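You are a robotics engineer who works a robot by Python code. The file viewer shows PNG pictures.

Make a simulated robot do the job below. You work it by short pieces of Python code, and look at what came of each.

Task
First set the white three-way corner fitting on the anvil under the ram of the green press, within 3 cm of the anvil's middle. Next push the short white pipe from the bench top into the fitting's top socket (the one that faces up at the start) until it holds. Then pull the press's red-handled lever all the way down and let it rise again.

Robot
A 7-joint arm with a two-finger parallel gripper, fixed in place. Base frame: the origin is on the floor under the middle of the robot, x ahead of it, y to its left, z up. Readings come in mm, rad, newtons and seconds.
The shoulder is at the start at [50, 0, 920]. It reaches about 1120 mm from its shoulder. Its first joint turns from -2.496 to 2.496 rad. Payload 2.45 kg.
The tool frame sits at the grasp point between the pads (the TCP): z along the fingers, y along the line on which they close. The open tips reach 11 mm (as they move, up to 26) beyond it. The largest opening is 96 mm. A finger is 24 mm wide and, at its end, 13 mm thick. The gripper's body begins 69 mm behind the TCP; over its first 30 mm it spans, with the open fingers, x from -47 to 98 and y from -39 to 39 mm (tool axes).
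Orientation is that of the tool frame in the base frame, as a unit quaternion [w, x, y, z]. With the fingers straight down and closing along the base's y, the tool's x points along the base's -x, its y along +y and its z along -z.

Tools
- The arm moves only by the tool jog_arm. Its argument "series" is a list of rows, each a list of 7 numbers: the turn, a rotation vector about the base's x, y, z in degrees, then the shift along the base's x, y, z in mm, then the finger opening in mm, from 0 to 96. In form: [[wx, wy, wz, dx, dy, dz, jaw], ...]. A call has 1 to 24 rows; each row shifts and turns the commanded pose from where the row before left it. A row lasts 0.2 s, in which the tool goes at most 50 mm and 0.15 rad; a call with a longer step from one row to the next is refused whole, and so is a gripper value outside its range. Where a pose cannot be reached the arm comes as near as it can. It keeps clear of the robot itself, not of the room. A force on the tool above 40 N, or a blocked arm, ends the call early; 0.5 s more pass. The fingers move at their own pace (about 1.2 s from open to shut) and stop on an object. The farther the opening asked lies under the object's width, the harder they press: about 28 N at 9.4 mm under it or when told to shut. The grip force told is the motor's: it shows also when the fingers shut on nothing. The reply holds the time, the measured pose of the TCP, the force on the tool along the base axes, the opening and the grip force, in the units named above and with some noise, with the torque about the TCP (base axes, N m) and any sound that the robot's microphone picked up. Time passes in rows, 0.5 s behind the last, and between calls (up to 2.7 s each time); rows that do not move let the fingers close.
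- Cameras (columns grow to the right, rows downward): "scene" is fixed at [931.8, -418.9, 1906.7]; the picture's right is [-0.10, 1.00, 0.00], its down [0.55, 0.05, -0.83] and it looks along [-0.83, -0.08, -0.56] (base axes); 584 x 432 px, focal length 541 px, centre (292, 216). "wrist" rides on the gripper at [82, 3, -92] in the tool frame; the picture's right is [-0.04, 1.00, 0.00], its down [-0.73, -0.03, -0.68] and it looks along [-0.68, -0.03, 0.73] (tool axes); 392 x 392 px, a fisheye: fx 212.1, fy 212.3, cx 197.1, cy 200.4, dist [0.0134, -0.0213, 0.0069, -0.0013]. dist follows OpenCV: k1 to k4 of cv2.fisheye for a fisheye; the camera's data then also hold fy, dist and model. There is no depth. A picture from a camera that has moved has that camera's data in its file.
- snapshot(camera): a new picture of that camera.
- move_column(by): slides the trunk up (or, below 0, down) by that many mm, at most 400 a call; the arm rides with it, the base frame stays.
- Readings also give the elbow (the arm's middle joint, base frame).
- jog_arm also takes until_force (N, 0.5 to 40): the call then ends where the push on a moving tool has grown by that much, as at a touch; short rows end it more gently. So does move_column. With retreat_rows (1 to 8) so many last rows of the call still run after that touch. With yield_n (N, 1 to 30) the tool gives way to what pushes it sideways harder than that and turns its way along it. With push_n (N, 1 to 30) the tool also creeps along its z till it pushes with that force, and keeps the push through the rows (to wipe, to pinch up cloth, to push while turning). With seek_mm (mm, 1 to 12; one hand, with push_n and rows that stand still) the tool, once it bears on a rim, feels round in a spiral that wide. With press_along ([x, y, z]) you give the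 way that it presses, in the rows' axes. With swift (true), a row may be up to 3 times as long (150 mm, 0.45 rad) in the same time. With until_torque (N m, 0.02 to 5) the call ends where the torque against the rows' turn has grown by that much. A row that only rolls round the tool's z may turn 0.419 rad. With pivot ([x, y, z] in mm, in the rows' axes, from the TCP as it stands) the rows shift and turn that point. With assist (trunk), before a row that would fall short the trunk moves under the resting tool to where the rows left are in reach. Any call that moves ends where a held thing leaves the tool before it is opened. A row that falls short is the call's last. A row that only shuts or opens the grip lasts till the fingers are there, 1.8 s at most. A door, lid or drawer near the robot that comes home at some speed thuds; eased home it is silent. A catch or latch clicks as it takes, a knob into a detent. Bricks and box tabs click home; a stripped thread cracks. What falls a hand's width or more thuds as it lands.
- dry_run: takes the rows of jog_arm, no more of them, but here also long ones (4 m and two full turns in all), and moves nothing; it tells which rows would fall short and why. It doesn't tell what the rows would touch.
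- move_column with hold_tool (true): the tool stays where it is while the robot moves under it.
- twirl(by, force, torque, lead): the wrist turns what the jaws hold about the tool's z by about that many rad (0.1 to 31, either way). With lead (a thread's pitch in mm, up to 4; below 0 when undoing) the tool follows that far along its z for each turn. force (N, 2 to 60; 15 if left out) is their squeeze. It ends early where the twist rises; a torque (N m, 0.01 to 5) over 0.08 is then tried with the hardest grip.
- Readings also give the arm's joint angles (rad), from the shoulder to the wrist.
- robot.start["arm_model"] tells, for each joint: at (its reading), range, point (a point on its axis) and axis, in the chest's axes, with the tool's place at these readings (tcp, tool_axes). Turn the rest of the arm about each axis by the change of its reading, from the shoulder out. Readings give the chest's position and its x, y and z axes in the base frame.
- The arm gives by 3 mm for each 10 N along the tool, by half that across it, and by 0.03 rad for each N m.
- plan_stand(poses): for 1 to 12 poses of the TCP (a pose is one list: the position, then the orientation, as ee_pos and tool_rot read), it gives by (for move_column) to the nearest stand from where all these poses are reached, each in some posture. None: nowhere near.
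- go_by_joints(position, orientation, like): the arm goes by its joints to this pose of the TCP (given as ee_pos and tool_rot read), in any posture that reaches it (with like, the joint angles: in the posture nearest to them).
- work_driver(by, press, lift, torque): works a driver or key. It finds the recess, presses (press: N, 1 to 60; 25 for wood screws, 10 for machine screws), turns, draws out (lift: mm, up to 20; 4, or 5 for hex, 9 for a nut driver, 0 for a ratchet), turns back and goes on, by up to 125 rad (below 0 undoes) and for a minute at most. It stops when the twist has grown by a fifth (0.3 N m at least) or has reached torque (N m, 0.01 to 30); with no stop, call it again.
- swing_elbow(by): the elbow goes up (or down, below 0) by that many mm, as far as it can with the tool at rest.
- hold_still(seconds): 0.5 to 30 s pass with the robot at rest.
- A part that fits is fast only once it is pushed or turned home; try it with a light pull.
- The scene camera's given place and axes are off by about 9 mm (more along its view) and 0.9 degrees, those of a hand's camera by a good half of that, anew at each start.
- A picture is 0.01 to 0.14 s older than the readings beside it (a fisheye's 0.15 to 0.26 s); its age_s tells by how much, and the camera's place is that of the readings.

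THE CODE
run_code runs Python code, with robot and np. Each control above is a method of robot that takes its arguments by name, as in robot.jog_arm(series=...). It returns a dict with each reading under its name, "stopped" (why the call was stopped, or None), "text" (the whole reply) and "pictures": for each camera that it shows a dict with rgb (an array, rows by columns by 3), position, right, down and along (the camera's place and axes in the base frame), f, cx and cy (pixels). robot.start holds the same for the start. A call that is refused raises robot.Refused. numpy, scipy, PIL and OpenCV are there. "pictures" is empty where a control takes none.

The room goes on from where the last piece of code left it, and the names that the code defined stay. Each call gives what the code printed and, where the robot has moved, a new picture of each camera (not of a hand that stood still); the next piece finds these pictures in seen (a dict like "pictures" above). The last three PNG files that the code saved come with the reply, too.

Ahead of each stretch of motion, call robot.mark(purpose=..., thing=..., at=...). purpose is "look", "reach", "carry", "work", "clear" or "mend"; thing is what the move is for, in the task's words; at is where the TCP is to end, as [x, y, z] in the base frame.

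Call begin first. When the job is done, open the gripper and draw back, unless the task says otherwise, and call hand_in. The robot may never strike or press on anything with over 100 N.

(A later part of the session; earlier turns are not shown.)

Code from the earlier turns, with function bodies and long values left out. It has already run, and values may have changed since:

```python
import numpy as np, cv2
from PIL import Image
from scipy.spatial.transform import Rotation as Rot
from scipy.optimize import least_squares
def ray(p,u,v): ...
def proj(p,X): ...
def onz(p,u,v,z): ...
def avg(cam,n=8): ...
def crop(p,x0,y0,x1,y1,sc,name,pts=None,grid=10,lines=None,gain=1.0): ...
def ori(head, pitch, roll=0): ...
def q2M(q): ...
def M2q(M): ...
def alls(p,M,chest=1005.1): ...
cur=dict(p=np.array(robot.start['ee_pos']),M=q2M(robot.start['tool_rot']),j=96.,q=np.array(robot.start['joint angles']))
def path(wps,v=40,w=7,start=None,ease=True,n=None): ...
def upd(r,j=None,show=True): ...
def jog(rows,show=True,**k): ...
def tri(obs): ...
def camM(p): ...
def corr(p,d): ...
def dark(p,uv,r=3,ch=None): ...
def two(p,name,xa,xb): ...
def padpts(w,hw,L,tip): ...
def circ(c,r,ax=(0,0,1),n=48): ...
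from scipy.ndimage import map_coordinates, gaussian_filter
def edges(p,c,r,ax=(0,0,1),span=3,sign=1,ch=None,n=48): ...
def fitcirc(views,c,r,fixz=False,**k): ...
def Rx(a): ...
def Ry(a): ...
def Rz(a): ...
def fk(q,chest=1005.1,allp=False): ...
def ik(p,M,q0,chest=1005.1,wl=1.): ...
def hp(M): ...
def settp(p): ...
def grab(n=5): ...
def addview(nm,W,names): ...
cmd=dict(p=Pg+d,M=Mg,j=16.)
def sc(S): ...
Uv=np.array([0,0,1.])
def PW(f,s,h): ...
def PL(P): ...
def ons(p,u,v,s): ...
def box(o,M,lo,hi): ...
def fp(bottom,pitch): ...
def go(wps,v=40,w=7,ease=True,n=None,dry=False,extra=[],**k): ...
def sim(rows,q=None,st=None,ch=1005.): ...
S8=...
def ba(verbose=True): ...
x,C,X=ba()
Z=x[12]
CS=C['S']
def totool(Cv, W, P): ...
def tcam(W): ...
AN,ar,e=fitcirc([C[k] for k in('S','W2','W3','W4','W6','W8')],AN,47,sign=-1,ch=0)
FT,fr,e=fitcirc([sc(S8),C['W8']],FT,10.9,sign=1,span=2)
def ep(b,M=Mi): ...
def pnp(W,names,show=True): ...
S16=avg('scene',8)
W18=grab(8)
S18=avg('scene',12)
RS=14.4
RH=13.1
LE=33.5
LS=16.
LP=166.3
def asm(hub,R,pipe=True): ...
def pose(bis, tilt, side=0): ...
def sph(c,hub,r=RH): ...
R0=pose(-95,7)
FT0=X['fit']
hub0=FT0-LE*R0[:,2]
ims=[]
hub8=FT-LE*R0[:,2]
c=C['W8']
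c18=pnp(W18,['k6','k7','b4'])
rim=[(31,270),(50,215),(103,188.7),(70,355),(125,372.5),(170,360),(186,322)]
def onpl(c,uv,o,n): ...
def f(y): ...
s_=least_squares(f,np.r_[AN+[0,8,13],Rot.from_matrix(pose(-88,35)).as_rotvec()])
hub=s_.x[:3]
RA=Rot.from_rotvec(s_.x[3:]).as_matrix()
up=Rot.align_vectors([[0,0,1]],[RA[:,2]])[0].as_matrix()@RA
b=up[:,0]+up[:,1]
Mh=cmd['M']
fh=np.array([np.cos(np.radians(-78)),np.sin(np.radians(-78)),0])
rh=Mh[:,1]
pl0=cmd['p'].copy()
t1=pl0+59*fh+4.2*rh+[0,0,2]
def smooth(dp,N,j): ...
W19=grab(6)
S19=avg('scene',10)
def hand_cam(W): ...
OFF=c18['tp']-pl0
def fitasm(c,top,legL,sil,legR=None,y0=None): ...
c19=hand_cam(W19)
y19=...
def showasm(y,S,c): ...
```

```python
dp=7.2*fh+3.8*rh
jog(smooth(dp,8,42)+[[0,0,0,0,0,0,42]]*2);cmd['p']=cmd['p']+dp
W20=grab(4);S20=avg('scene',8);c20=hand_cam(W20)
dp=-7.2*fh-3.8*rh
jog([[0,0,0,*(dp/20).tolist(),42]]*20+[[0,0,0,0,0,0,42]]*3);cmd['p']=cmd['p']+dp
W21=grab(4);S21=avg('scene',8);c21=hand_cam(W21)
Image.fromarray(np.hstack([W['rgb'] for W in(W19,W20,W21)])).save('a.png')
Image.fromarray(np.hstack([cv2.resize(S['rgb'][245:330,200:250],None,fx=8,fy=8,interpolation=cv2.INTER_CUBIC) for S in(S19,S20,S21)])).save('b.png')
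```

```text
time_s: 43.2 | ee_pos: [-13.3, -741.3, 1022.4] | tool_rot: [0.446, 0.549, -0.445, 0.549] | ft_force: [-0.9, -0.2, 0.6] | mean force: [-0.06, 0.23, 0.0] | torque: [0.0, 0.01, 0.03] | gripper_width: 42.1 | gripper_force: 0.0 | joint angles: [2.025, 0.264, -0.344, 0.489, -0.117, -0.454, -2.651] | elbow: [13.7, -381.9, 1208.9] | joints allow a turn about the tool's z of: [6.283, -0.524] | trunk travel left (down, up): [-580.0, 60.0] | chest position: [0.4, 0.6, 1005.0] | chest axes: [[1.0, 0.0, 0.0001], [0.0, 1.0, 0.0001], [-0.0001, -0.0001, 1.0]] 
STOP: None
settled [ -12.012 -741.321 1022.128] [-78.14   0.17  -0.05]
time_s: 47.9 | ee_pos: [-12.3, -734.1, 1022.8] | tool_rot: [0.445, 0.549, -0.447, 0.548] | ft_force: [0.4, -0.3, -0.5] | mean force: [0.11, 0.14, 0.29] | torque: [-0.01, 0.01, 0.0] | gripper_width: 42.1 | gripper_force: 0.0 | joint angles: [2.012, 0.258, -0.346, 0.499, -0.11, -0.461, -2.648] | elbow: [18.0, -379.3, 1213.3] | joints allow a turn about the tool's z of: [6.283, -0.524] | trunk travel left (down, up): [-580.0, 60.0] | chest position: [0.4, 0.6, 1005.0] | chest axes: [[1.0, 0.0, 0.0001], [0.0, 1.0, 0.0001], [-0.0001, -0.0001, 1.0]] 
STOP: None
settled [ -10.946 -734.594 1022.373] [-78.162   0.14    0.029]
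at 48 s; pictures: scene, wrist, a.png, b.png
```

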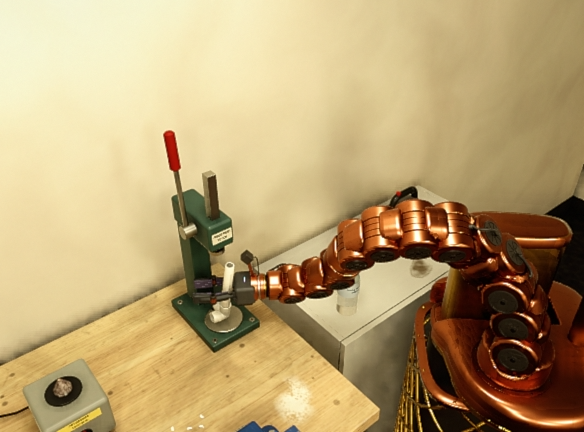

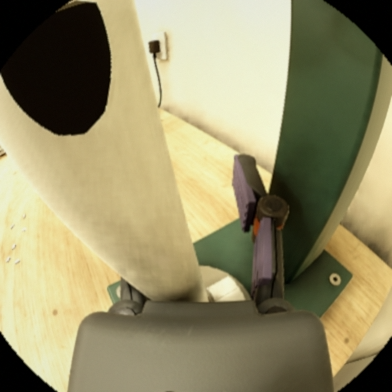

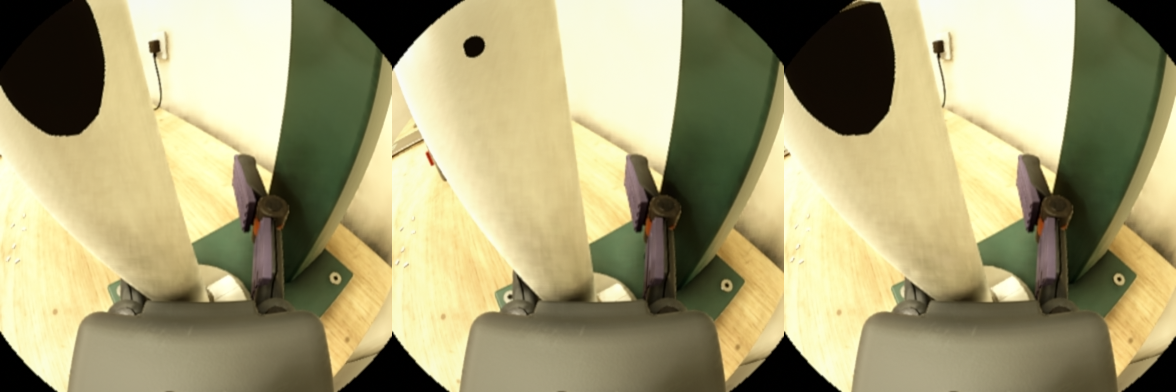

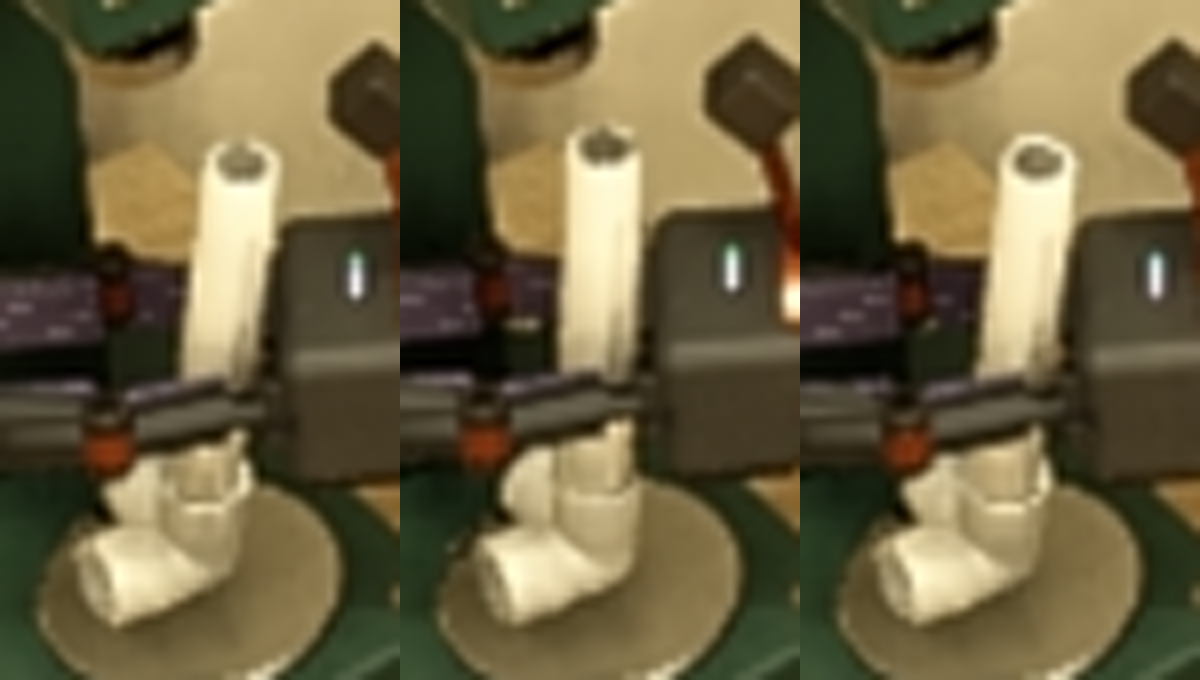

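```python
crop(W20,0,0,260,320,3.4,'a.png',grid=20,gain=2.5)
def silh(c,y,span=10):
    hub=y[:3];a=Rot.from_rotvec(y[3:]).as_matrix()[:,2];g=c['rgb'].astype(float);out=[]
    for t in np.arange(95,164,3.):
        P=hub+t*a;w=c['position']-P;w-=a*(w@a);d=np.linalg.norm(w);w/=d;s=np.cross(a,w);ca=10.65/d
        for sg in(-1,1):
            Q=P+10.65*(ca*w+sg*np.sqrt(1-ca*ca)*s);uv,uv2=proj(c,[Q,Q+a*.5]);tg=uv2-uv;nm=np.array([tg[1],-tg[0]]);nm/=np.linalg.norm(nm)
            if min(uv)<span+1 or uv[1]>296 or np.hypot(*(uv-[197,200]))>222:continue
            ss=np.linspace(-span,span,10*span+1);gr=0
            for ch in range(3): gr=gr+gaussian_filter(np.gradient(map_coordinates(g[...,ch],[uv[1]+ss*nm[1],uv[0]+ss*nm[0]],order=1)),3)**2
            out.append(uv+ss[gr.argmax()]*nm)
    return np.array(out)
def refine(c,y,spans=(8,4,3)):
    y=y.copy();R=Rot.from_rotvec(y[3:]).as_matrix()
    for sp in spans:
        E=silh(c,y,sp);D=np.array([ray(c,*uv) for uv in E]);R=Rot.from_rotvec(y[3:]).as_matrix()
        def f(z):
            a=(Rot.from_rotvec([z[2],z[3],0]).as_matrix()@R)[:,2];n=np.cross(D,a);n/=np.linalg.norm(n,axis=1)[:,None]
            return np.r_[(abs(n@(y[:3]+[z[0],z[1],0]-c['position']))-10.65)/.08,z[:2]/.5]
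        s=least_squares(f,np.zeros(4),loss='cauchy',x_scale=[1,1,.01,.01]);z=s.x
        y[:2]+=z[:2];R=Rot.from_rotvec([z[2],z[3],0]).as_matrix()@R;y[3:]=Rot.from_matrix(R).as_rotvec()
    ht=c['tM'].T@(y[:3]-c['tp']);at=c['tM'].T@R[:,2]
    print('med',np.median(abs(s.fun)).round(2),'hub',y[:3],'back %.2f left %.2f'%tuple(np.degrees(np.arcsin([-R[:,2]@fh,-R[:,2]@rh]))),'axis@x=20',ht+at*(20-ht[0])/at[0],'@70',ht+at*(70-ht[0])/at[0]);return y,E
y19,E=refine(c19,y19);y21,E=refine(c21,y19)
y20=fitasm(c20,(225,263),(211.2,317.5),[(162,5),(176,120),(193,240),(5,80),(52,170),(123,272)],y0=y19);y20,E=refine(c20,y20)
crop(W20,0,0,260,320,3.4,'a.png',grid=20,gain=2.5,pts=E)
Image.fromarray(np.hstack([cv2.resize(S['rgb'][292:328,203:235],None,fx=10,fy=10,interpolation=cv2.INTER_CUBIC) for S in(S8,S16,S20,S21)])).save('b.png')
```

```text
med 0.49 hub [ -15.873 -692.833  941.356] back 8.68 left 4.18 axis@x=20 [ 20.    -11.377 -56.576] @70 [ 70.    -15.081 -64.502]
med 0.52 hub [ -15.722 -691.931  941.356] back 8.25 left 3.85 axis@x=20 [ 20.    -11.116 -56.637] @70 [ 70.    -14.521 -64.167]
res [30.8  4.6  1.2  2.  -0.8  6.2  5.1 -3.7 -5.4 -4.2 -3.1] 
hub [  22.551 -688.476  940.909] [30.569 20.806 13.013] tool [-80.38  -46.266 -44.208] tilt 20.4 back 16.0 left -12.3 bis -159.2 leg rise R,L [-19.573   5.5  ] axis@x=20 [ 20.    -23.347 -74.256]
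Traceback (most recent call last):
  File "code42", line 26, in <module>
    y20=fitasm(c20,(225,263),(211.2,317.5),[(162,5),(176,120),(193,240),(5,80),(52,170),(123,272)],y0=y19);y20,E=refine(c20,y20)
                                                                                                                 ~~~~~~^^^^^^^^^
  File "code42", line 21, in refine
    s=least_squares(f,np.zeros(4),loss='cauchy',x_scale=[1,1,.01,.01]);z=s.x
  File "code42", line 19, in f
    a=(Rot.from_rotvec([z[2],z[3],0]).as_matrix()@R)[:,2];n=np.cross(D,a);n/=np.linalg.norm(n,axis=1)[:,None]
                                                            ~~~~~~~~^^^^^
ValueError: incompatible dimensions for cross product
(dimension must be 2 or 3)
at 48 s; pictures: a.png
```

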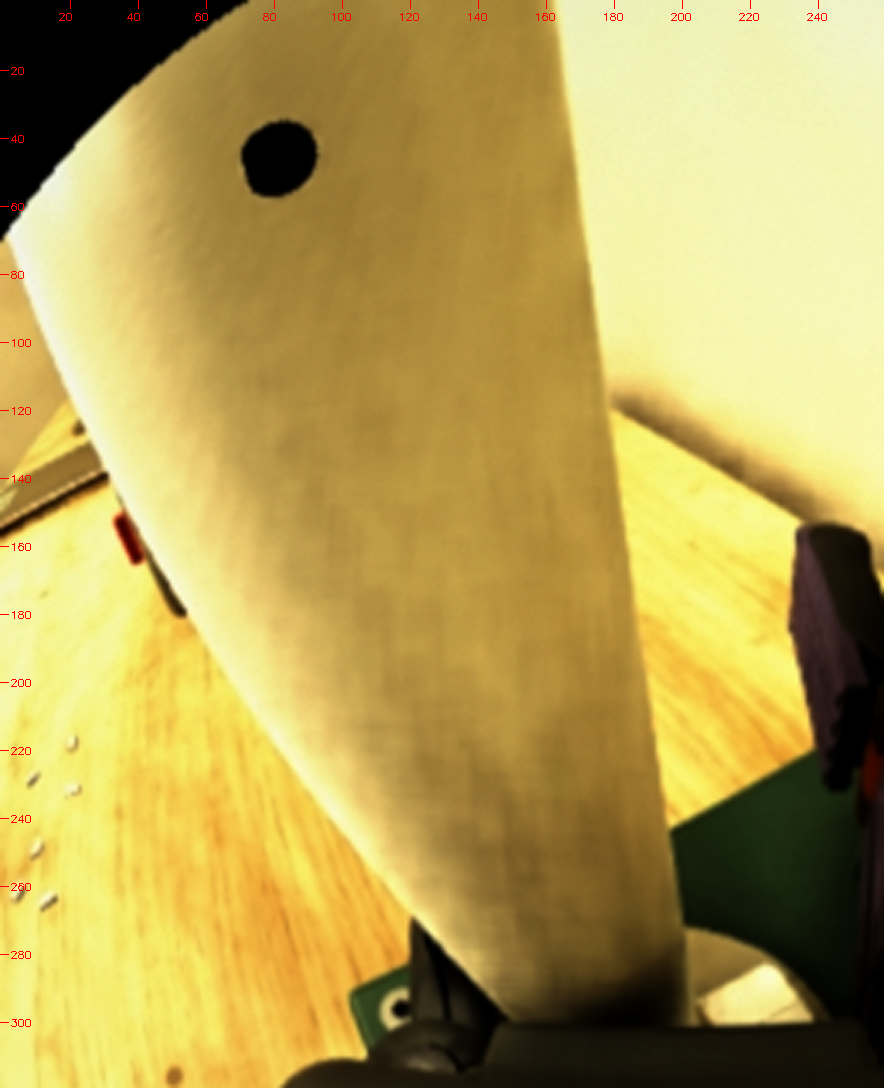

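```python
y20=fitasm(c20,(225,263),(211.2,317.5),[(163,5),(178.5,120),(196,240),(6,80),(50,170),(123,272)],y0=np.r_[y19[:3],Rot.from_matrix(pose(-96,5)).as_rotvec()]);y20,E=refine(c20,y20)
Image.fromarray(np.hstack([cv2.resize(S['rgb'][292:328,203:235],None,fx=10,fy=10,interpolation=cv2.INTER_CUBIC) for S in(S8,S16,S20,S21)])).save('b.png')
```

```text
res [ 0.1 -0.3  0.6 -0.4 -0.3 -0.4  0.1  0.5  0.1 -0.7  0.8] 
hub [ -15.867 -693.803  941.169] [-0.363 -2.593 13.274] tool [-80.134  -7.58  -46.987] tilt 5.4 back 5.1 left 1.8 bis -97.4 leg rise R,L [3.831 3.853] axis@x=20 [ 20.    -10.723 -56.515]
med 0.28 hub [ -16.591 -693.077  941.169] back 4.83 left 2.01 axis@x=20 [ 20.    -10.555 -56.848] @70 [ 70.    -12.319 -61.341]
at 48 s; pictures: b.png
```

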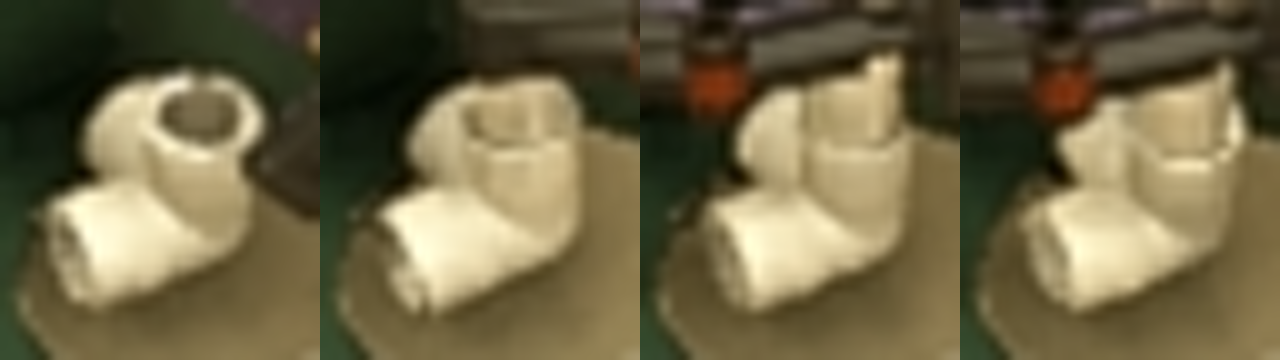

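```python
dp=-5*fh-1.5*rh
jog([[0,0,0,*(dp/12).tolist(),42]]*12+[[0,0,0,0,0,0,42]]*2);cmd['p']=cmd['p']+dp
W22=grab(4);S22=avg('scene',8);c22=hand_cam(W22)
R=Rot.from_rotvec(np.radians(2.5)*rh).as_matrix()@Rot.from_rotvec(y21[3:]).as_matrix()
y22,E=refine(c22,np.r_[y21[:3]-.6*fh-1*rh,Rot.from_matrix(R).as_rotvec()],spans=(12,6,3))
showasm(y22,S22,c22)
hub22=y22[:3];th0=np.radians(11)
def lean_pose(th,t,pitch=0.3,j=42,fwd=0):
    th=np.radians(th);M=ori(-78,pitch);rel=th+np.radians(pitch)
    hb=hub22-13.1*(th-th0)*fh+fwd*fh;A_=hb+t*(-np.sin(th)*fh+np.cos(th)*Uv)
    return (A_-M@[25+10.65*np.sin(rel),-2,-70.5+10.65*np.cos(rel)]-OFF,M,j)
print(cmd['p'])
wps=[lean_pose(24,119),lean_pose(36,137),lean_pose(48,140),lean_pose(56,140),lean_pose(62,140)]
for w_ in wps: print(w_[0],ik(w_[0],w_[1],cur['q']))
print(go(wps,v=8,dry=True))
print(go(wps+[lean_pose(70,140,fwd=28),lean_pose(74,170,fwd=28)],v=12,dry=True))
```

```text
time_s: 50.8 | ee_pos: [-11.6, -729.6, 1022.4] | tool_rot: [0.446, 0.548, -0.448, 0.548] | ft_force: [0.6, 0.2, -0.3] | mean force: [-0.26, 0.36, -0.23] | torque: [0.02, 0.01, -0.02] | gripper_width: 42.1 | gripper_force: 0.1 | joint angles: [2.007, 0.257, -0.346, 0.504, -0.108, -0.468, -2.644] | elbow: [22.1, -377.2, 1214.1] | joints allow a turn about the tool's z of: [6.283, -0.524] | trunk travel left (down, up): [-580.0, 60.0] | chest position: [0.4, 0.6, 1005.0] | chest axes: [[1.0, 0.0, 0.0001], [0.0, 1.0, 0.0001], [-0.0001, -0.0001, 1.0]] 
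STOP: None
settled [ -11.304 -730.012 1023.14 ] [-78.184   0.039  -0.078]
med 0.45 hub [ -15.264 -690.882  941.356] back 10.46 left 4.45 axis@x=20 [ 20.    -11.396 -56.57 ] @70 [ 70.    -15.36  -66.105]
[ -11.299 -728.05  1022.4  ]
[ -15.816 -699.696 1021.711] (array([ 1.991,  0.24 , -0.356,  0.541, -0.102, -0.5  , -2.618]), np.float64(0.00018134499289807352))
[ -22.834 -666.679 1021.906] (array([ 1.973,  0.224, -0.355,  0.58 , -0.106, -0.538, -2.609]), np.float64(0.0003964501432020223))
[ -27.984 -642.452 1003.094] (array([ 1.967,  0.232, -0.343,  0.606, -0.111, -0.576, -2.649]), np.float64(0.0009061618852470508))
[ -30.621 -630.046  986.788] (array([ 1.97 ,  0.243, -0.329,  0.617, -0.124, -0.599, -2.692]), np.float64(0.001335481061909726))
[ -32.276 -622.257  973.653] (array([ 1.975,  0.253, -0.319,  0.622, -0.136, -0.613, -2.727]), np.float64(0.0016678647309563068))
(18, 'every row is in reach')
(17, 'every row is in reach')
at 51 s; pictures: scene, wrist, a.png, b.png
```

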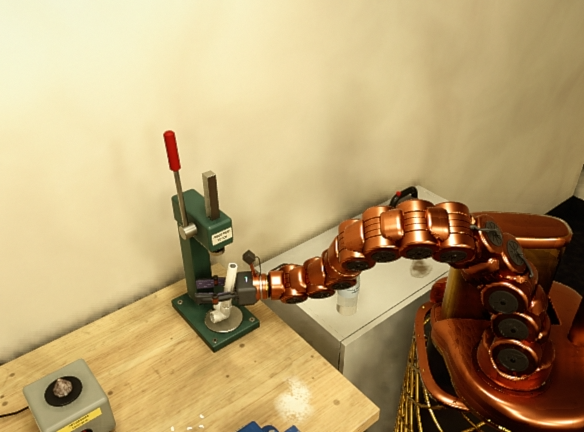

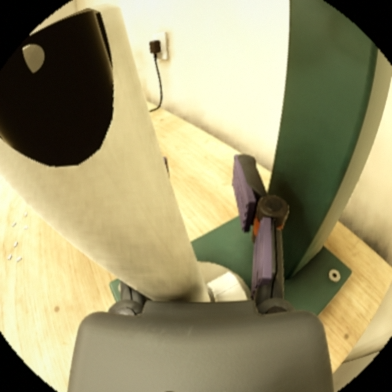

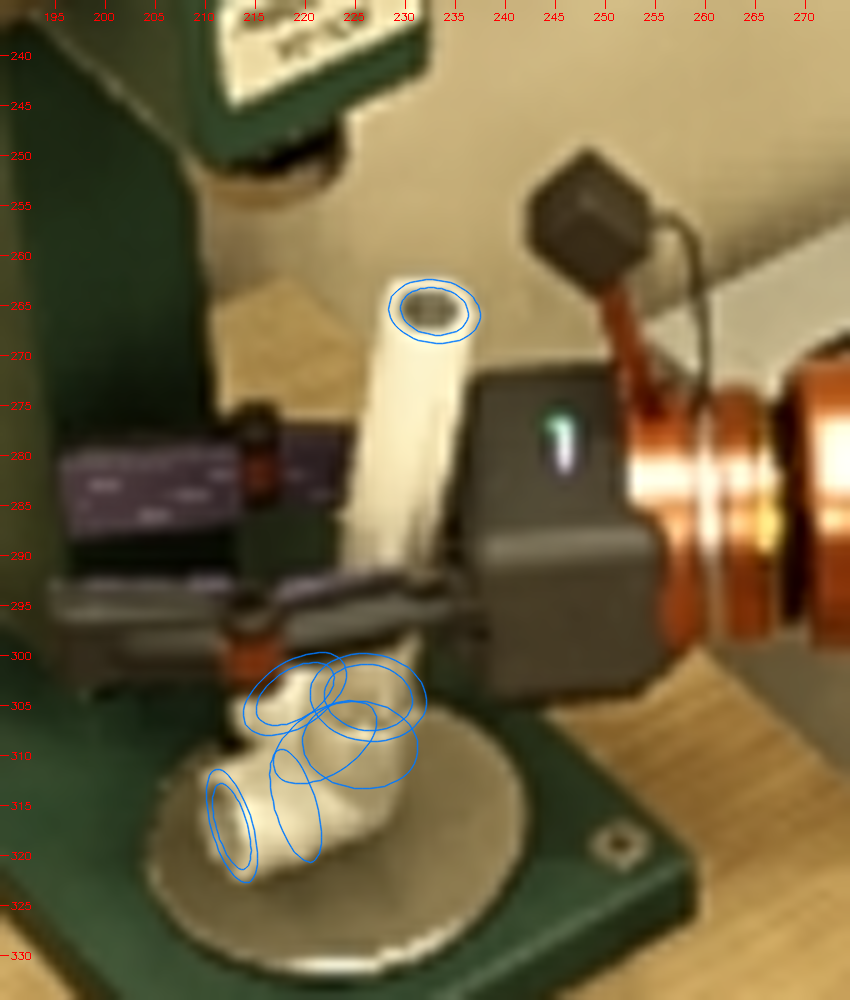

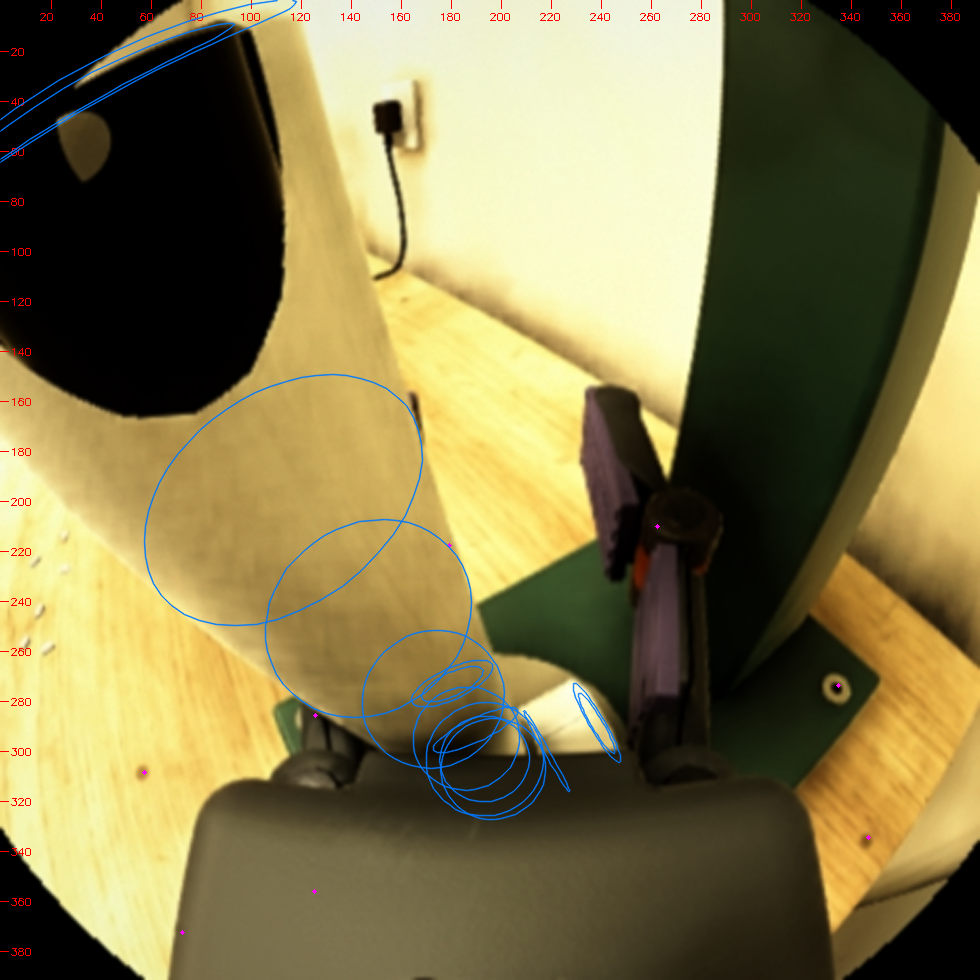

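```python
hub22=np.array([-15.6,-692.3,941.3])
wps=[lean_pose(24,119),lean_pose(36,137),lean_pose(48,140),lean_pose(56,140),lean_pose(62,140)]
robot.mark(purpose='mend',thing='short white pipe in the fitting',at=wps[-1][0].tolist())
go(wps,v=8,extra=[[0,0,0,0,0,0,42]]*2)
W23=grab(6);S23=avg('scene',10);c23=hand_cam(W23)
crop(S23,195,260,345,350,7.5,'a.png',grid=5)
crop(W23,100,100,300,350,4.5,'b.png',gain=1.8)
```

```text
time_s: 55.0 | ee_pos: [-32.5, -624.5, 973.6] | tool_rot: [0.446, 0.548, -0.446, 0.548] | ft_force: [-0.8, -0.1, -0.9] | mean force: [-0.05, 0.16, -0.15] | torque: [-0.01, 0.01, -0.01] | gripper_width: 42.1 | gripper_force: 0.0 | joint angles: [1.967, 0.257, -0.353, 0.621, -0.063, -0.616, -2.674] | elbow: [16.4, -352.3, 1180.3] | joints allow a turn about the tool's z of: [6.283, -0.698] | trunk travel left (down, up): [-580.0, 60.0] | chest position: [0.4, 0.6, 1004.5] | chest axes: [[1.0, 0.0, 0.0001], [0.0, 1.0, 0.0001], [-0.0001, -0.0001, 1.0]] 
STOP: None
cmd [ -32.612 -623.675  973.597] [-78.    0.3   0. ]
settled [ -31.262 -624.329  972.851] [-78.117   0.156  -0.057]
at 55 s; pictures: scene, wrist, a.png, b.png
```

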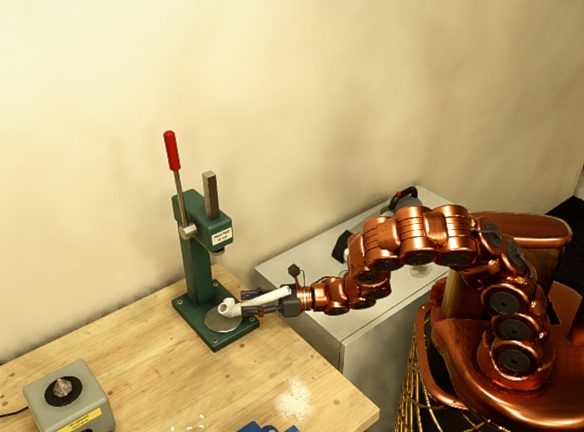

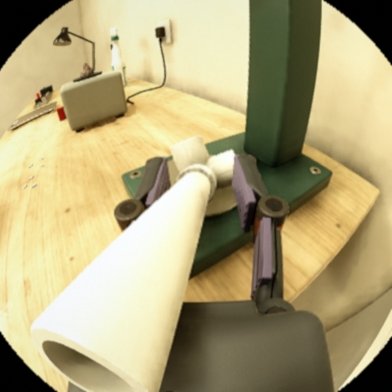

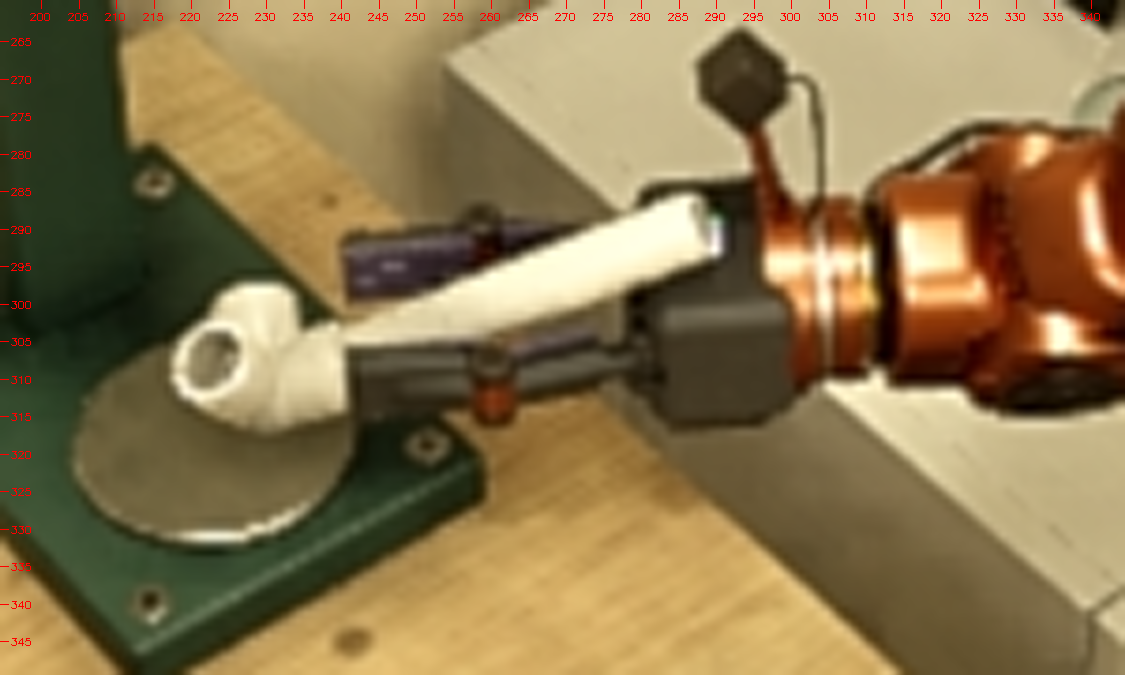

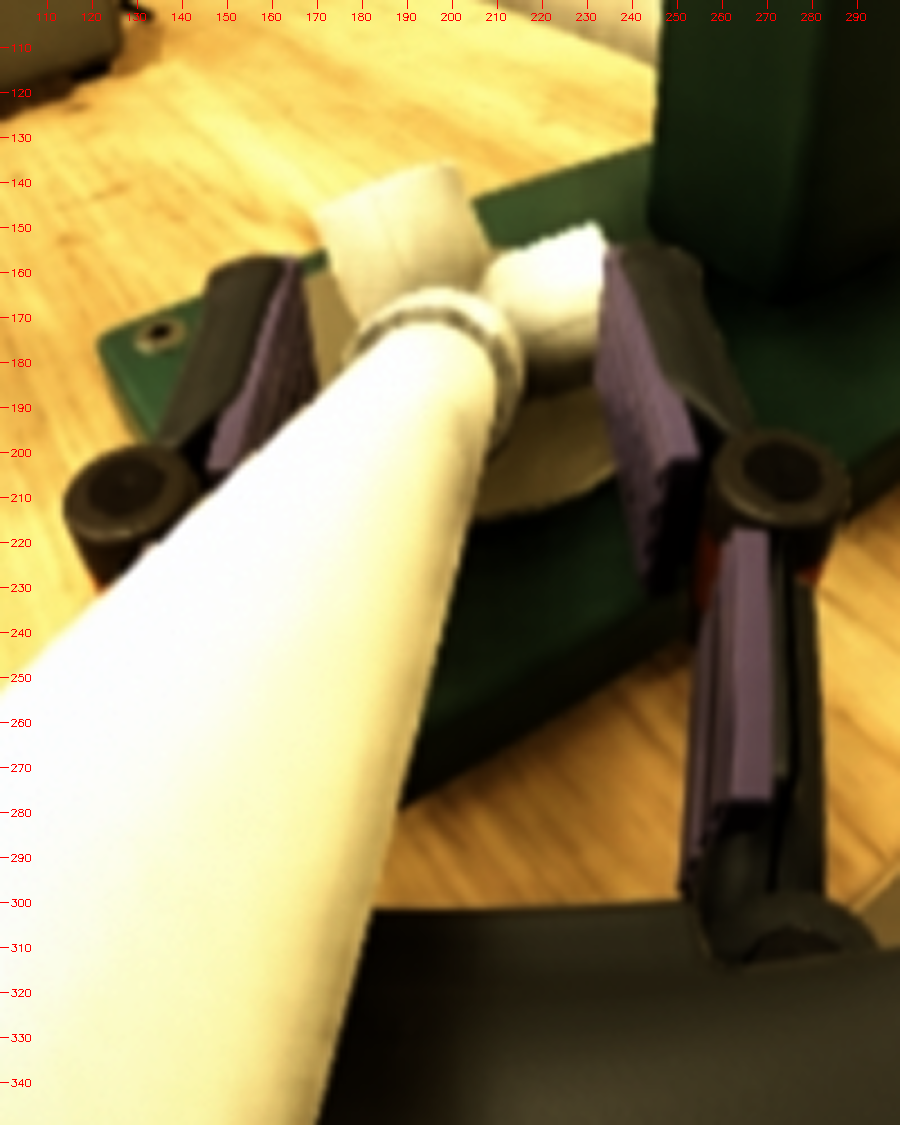

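```python
R_=Rot.from_rotvec(np.radians(62)*rh).as_matrix()@pose(-97,0)
y23=fitasm(c23,(288.5,290),(222.5,307.3),[(100,252),(170,188.5),(208,200),(196,250),(182.5,302),(170,348),(35,322)],y0=np.r_[hub22-11.5*fh,Rot.from_matrix(R_).as_rotvec()])
hub=y23[:3];R=Rot.from_rotvec(y23[3:]).as_matrix()
ht=c23['tM'].T@(hub-c23['tp']);at=c23['tM'].T@R[:,2]
for t in(0,33.5,50,70,90,130,140,150,166.3):print(t,ht+t*at)
print('hub rel centre fwd,right',(hub-AN)@fh,(hub-AN)@rh)
n=np.array([at[2],0,-at[0]]);n/=np.linalg.norm(n);print(n,n@ht+10.65)
crop(S23,195,260,345,350,7.5,'a.png',grid=5,lines=[proj(CS,l) for l in asm(hub,R)+box(c23['tp'],c23['tM'],[-22,-36,-115],[22,36,-75])+box(c23['tp'],c23['tM'],[-12,-34,-18],[12,34,24])])
crop(c23,0,100,300,392,3.6,'b.png',gain=1.8,lines=[proj(c23,l) for l in asm(hub,R)+[circ(AN,ar)]],pts=proj(c23,list(X.values())))
```

```text
res [-1.4 -1.7 -0.1  0.   0.8  1.5  0.5  0.2  0.6  0.2 -0.1 -0.9] 
hub [ -19.56  -679.597  941.685] [  7.07  -15.249  13.79 ] tool [-30.271  -0.767  56.816] tilt 62.5 back 61.9 left 5.1 bis -109.0 leg rise R,L [17.385 56.596] axis@x=20 [ 20.    -10.489 -40.335]
0 [-30.271  -0.767  56.816]
33.5 [-14.936  -3.733  27.18 ]
50 [-7.383 -5.194 12.583]
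70 [ 1.773 -6.964 -5.11 ]
90 [ 10.928  -8.734 -22.803]
130 [ 29.239 -12.275 -58.189]
140 [ 33.817 -13.161 -67.036]
150 [ 38.394 -14.046 -75.882]
166.3 [ 45.856 -15.489 -90.302]
hub rel centre fwd,right -16.639987729506228 2.3756573922513495
[-0.888  0.    -0.46 ] 11.424167794148817
at 55 s; pictures: a.png, b.png
```

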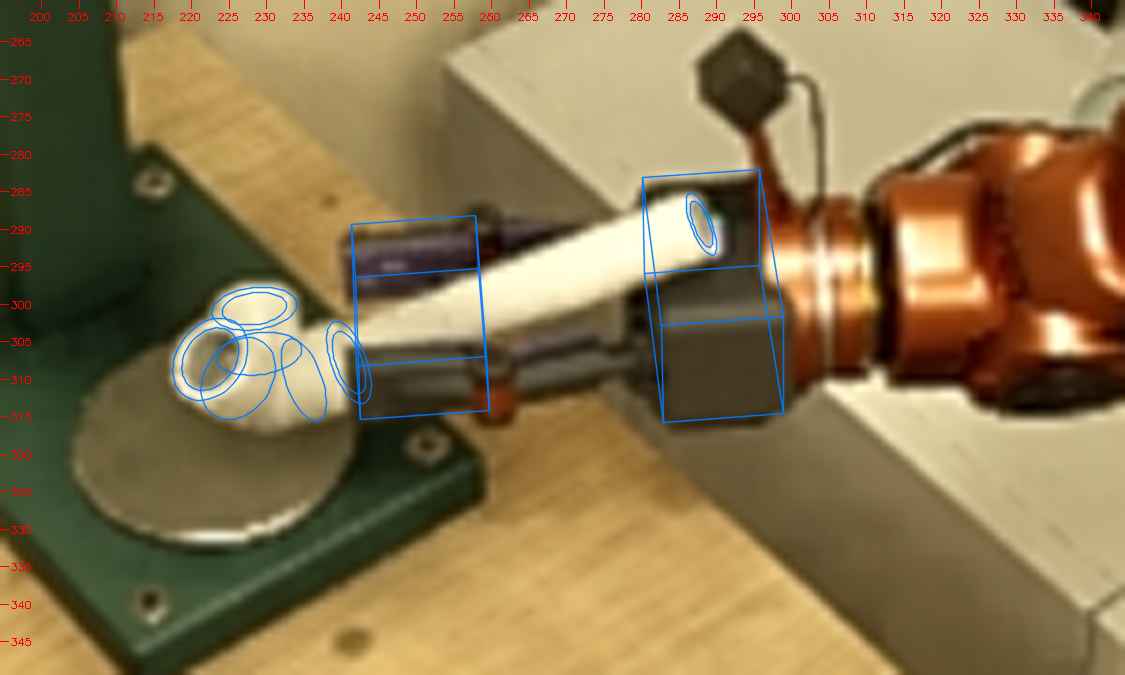

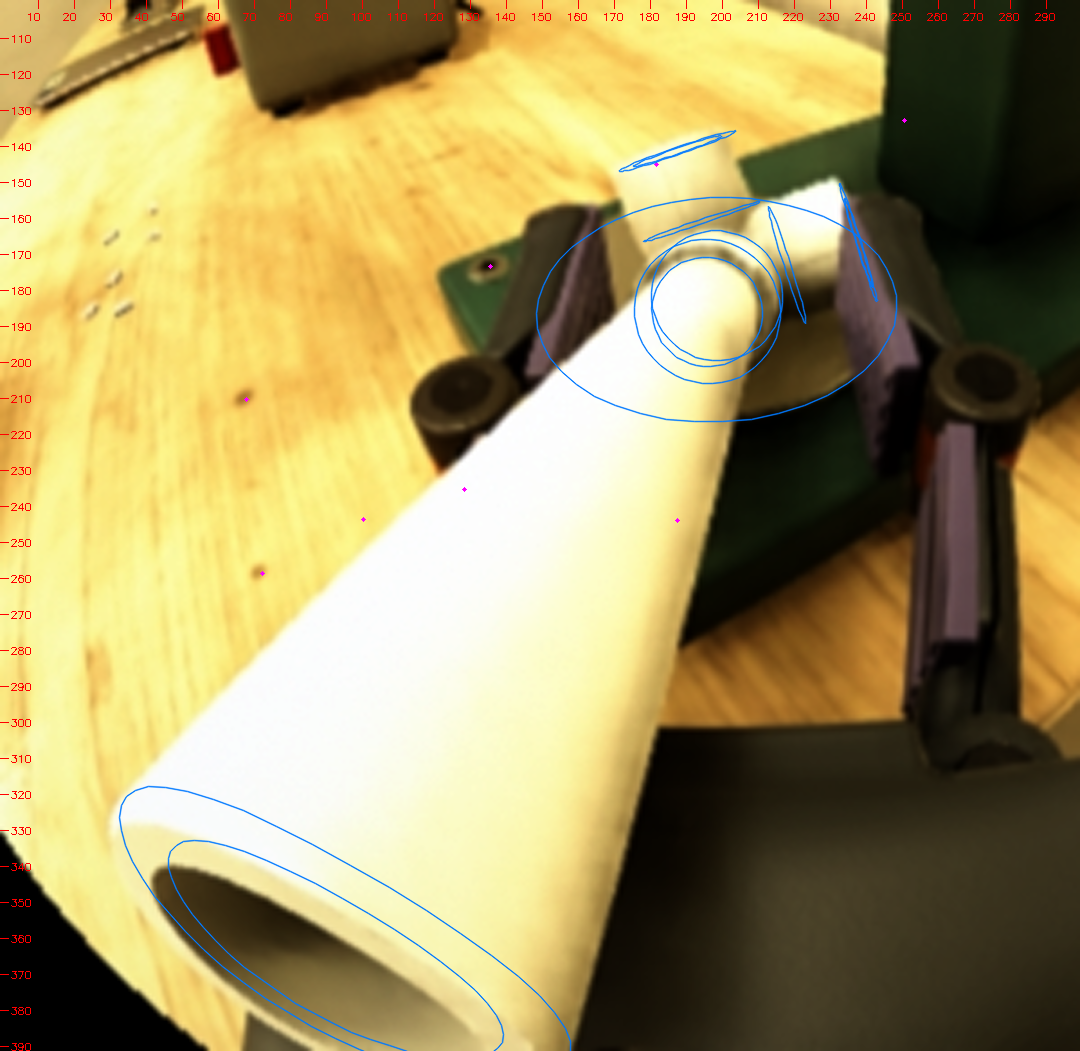

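```python
hubA=hub.copy();hubA[2]=941.4;thA=np.radians(62)
def lean_pose(th,t,pitch=0.3,j=42,fwd=0,side=0):
    th=np.radians(th);M=ori(-78,pitch);rel=th+np.radians(pitch)
    hb=hubA-13.1*(th-thA)*fh+fwd*fh+side*rh;A_=hb+t*(-np.sin(th)*fh+np.cos(th)*Uv)
    return (A_-M@[23.2+10.65*np.sin(rel),0,-69.6+10.65*np.cos(rel)]-OFF,M,j)
print(cmd['p'],lean_pose(62,141)[0])
w1=lean_pose(68.5,151,j=36)
print(go([w1,lean_pose(68.5,151,fwd=27,side=-5),lean_pose(75,160,fwd=27,side=-5),lean_pose(76,185,fwd=27,side=-5)],v=8,dry=True))
robot.mark(purpose='mend',thing='white three-way corner fitting',at=lean_pose(68.5,151,fwd=27,side=-5)[0].tolist())
go([w1],v=6,extra=[[0,0,0,0,0,0,28],[0,0,0,0,0,0,12]])
w2=lean_pose(68.5,151,fwd=27,side=-5,j=12)
if 18<cur['r']['gripper_width']<24:
    go([w2],v=6,until_force=5,extra=[[0,0,0,0,0,0,12]])
W24=grab(6);S24=avg('scene',10);c24=hand_cam(W24)
crop(S24,195,260,345,350,7.5,'a.png',grid=5)
crop(W24,100,100,300,392,3.6,'b.png',gain=1.8,lines=[proj(c24,circ(AN,ar))])
```

```text
[ -32.612 -623.675  973.597] [ -32.56  -620.227  975.971]
(13, 'every row is in reach')
time_s: 57.3 | ee_pos: [-36.1, -604.7, 963.5] | tool_rot: [0.447, 0.548, -0.446, 0.549] | ft_force: [-0.5, -0.5, 1.3] | mean force: [-0.14, 0.02, -0.19] | torque: [-0.02, -0.01, 0.02] | gripper_width: 21.4 | gripper_force: 22.3 | joint angles: [1.97, 0.26, -0.325, 0.641, -0.108, -0.644, -2.733] | elbow: [8.4, -347.2, 1178.0] | joints allow a turn about the tool's z of: [3.316, -0.175] | trunk travel left (down, up): [-580.0, 60.0] | chest position: [0.4, 0.6, 1004.5] | chest axes: [[1.0, 0.0, 0.0001], [0.0, 1.0, 0.0001], [-0.0001, -0.0001, 1.0]] 
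STOP: None
cmd [ -35.967 -604.198  964.612] [-78.    0.3   0. ]
time_s: 58.9 | ee_pos: [-26.0, -629.5, 963.9] | tool_rot: [0.448, 0.547, -0.446, 0.548] | ft_force: [-0.4, -0.2, 1.2] | torque: [-0.06, -0.04, 0.0] | gripper_width: 21.4 | gripper_force: 22.7 | joint angles: [1.951, 0.265, -0.319, 0.616, -0.086, -0.614, -2.733] | elbow: [12.8, -359.2, 1175.0] | joints allow a turn about the tool's z of: [6.283, -0.698] | trunk travel left (down, up): [-580.0, 60.0] | chest position: [0.4, 0.6, 1004.5] | chest axes: [[1.0, 0.0, 0.0001], [0.0, 1.0, 0.0001], [-0.0001, -0.0001, 1.0]] 
STOP: None
cmd [ -25.463 -629.568  964.612] [-78.    0.3   0. ]
settled [ -24.411 -630.52   963.773] [-78.303  -0.11    0.112]
at 59 s; pictures: scene, wrist, a.png, b.png
```

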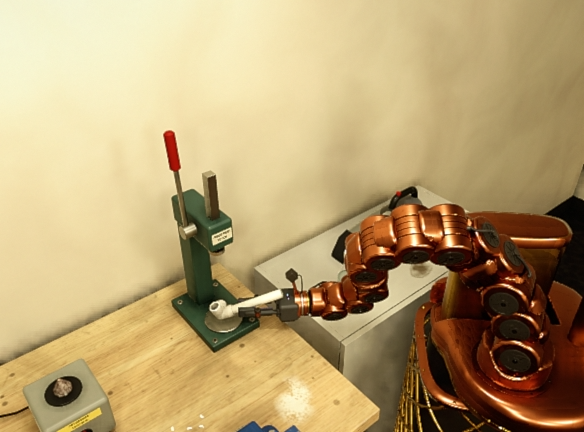

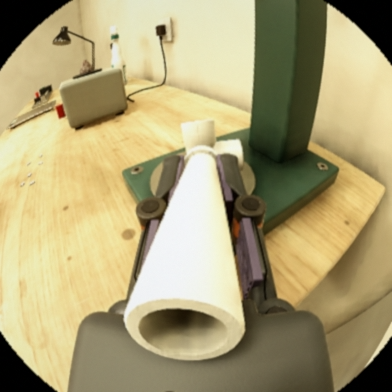

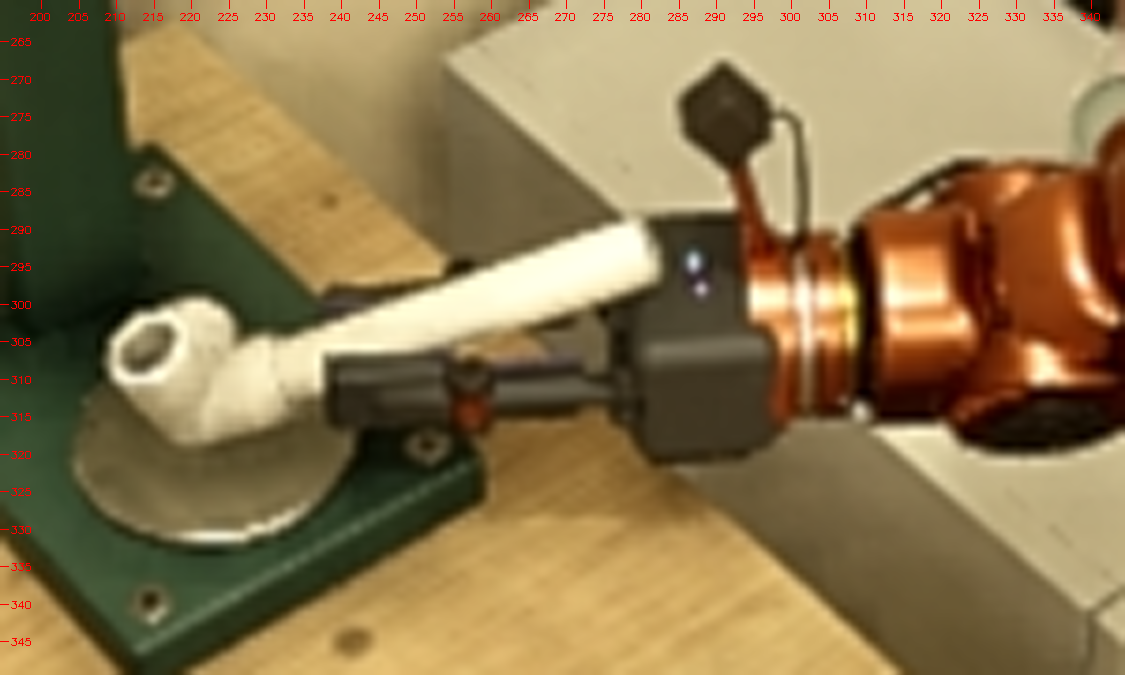

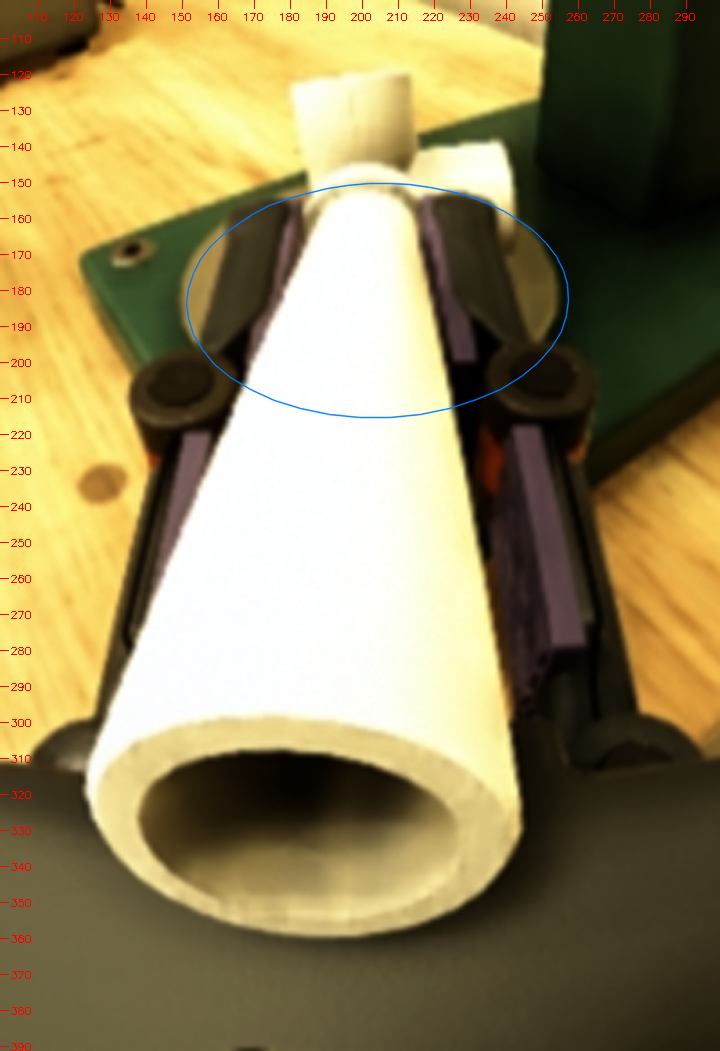

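```python
R_=Rot.from_rotvec(np.radians(69)*rh).as_matrix()@pose(-120,0)
y24=fitasm(c24,(280.3,292.8),(214,306),[(127,300),(160,220),(182,170),(218,170),(227,220),(242,300)],y0=np.r_[hubA+26*fh-5*rh,Rot.from_matrix(R_).as_rotvec()])
hub=y24[:3];R=Rot.from_rotvec(y24[3:]).as_matrix();print('hub fwd,right',(hub-AN)@fh,(hub-AN)@rh,'end tool',c24['tM'].T@(hub+LP*R[:,2]-c24['tp']))
p=cmd['p'].copy();M=cmd['M']
wps=[(p-8*fh+[0,0,-9],M,26),(p-15*fh+[0,0,-12],M,26),(p-24*fh+[0,0,-12],M,26)]
d=go(wps,v=2.5,dry=True);print(d)
if 'every' in d[1]:
    robot.mark(purpose='mend',thing='white three-way corner fitting',at=wps[-1][0].tolist())
    jog([[0,0,0,0,0,0,26]],show=False);cmd['j']=26
    go(wps,v=2.5,until_force=5,extra=[[0,0,0,0,0,0,26]]*3)
    W25=grab(6);S25=avg('scene',10);c25=hand_cam(W25)
    crop(S25,195,260,345,350,7.5,'a.png',grid=5)
    crop(W25,100,100,300,392,3.6,'b.png',gain=1.8,lines=[proj(c25,circ(AN,ar))])
```

```text
res [-0.  -1.4 -2.4  0.   2.4 -0.9  0.1  2.7  2.4 -0.7  0.1] 
hub [ -10.61  -704.374  942.496] [-4.121  8.599 14.6  ] tool [-20.377   1.397  75.609] tilt 68.3 back 68.3 left 1.3 bis -118.3 leg rise R,L [ 5.599 67.552] axis@x=20 [ 20.     -1.043 -27.583]
hub fwd,right 9.45656288252828 -1.2271070836469886 end tool [ 40.205  -2.263 -79.22 ]
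(13, 'every row is in reach')
time_s: 62.9 | ee_pos: [-31.4, -606.9, 952.5] | tool_rot: [0.446, 0.549, -0.449, 0.546] | ft_force: [-0.9, -0.2, -1.0] | mean force: [0.17, 0.21, -0.35] | torque: [0.01, 0.0, -0.01] | gripper_width: 26.1 | gripper_force: 0.1 | joint angles: [1.955, 0.269, -0.326, 0.639, -0.08, -0.644, -2.737] | elbow: [12.0, -355.2, 1166.8] | joints allow a turn about the tool's z of: [3.316, -0.349] | trunk travel left (down, up): [-580.0, 60.0] | chest position: [0.5, 0.6, 1004.5] | chest axes: [[1.0, 0.0, 0.0], [0.0, 1.0, 0.0001], [0.0, -0.0001, 1.0]] 
STOP: None
cmd [ -30.453 -606.093  952.612] [-78.    0.3   0. ]
settled [ -29.63  -607.218  953.207] [-78.343   0.307  -0.006]
at 63 s; pictures: scene, wrist, a.png, b.png
```

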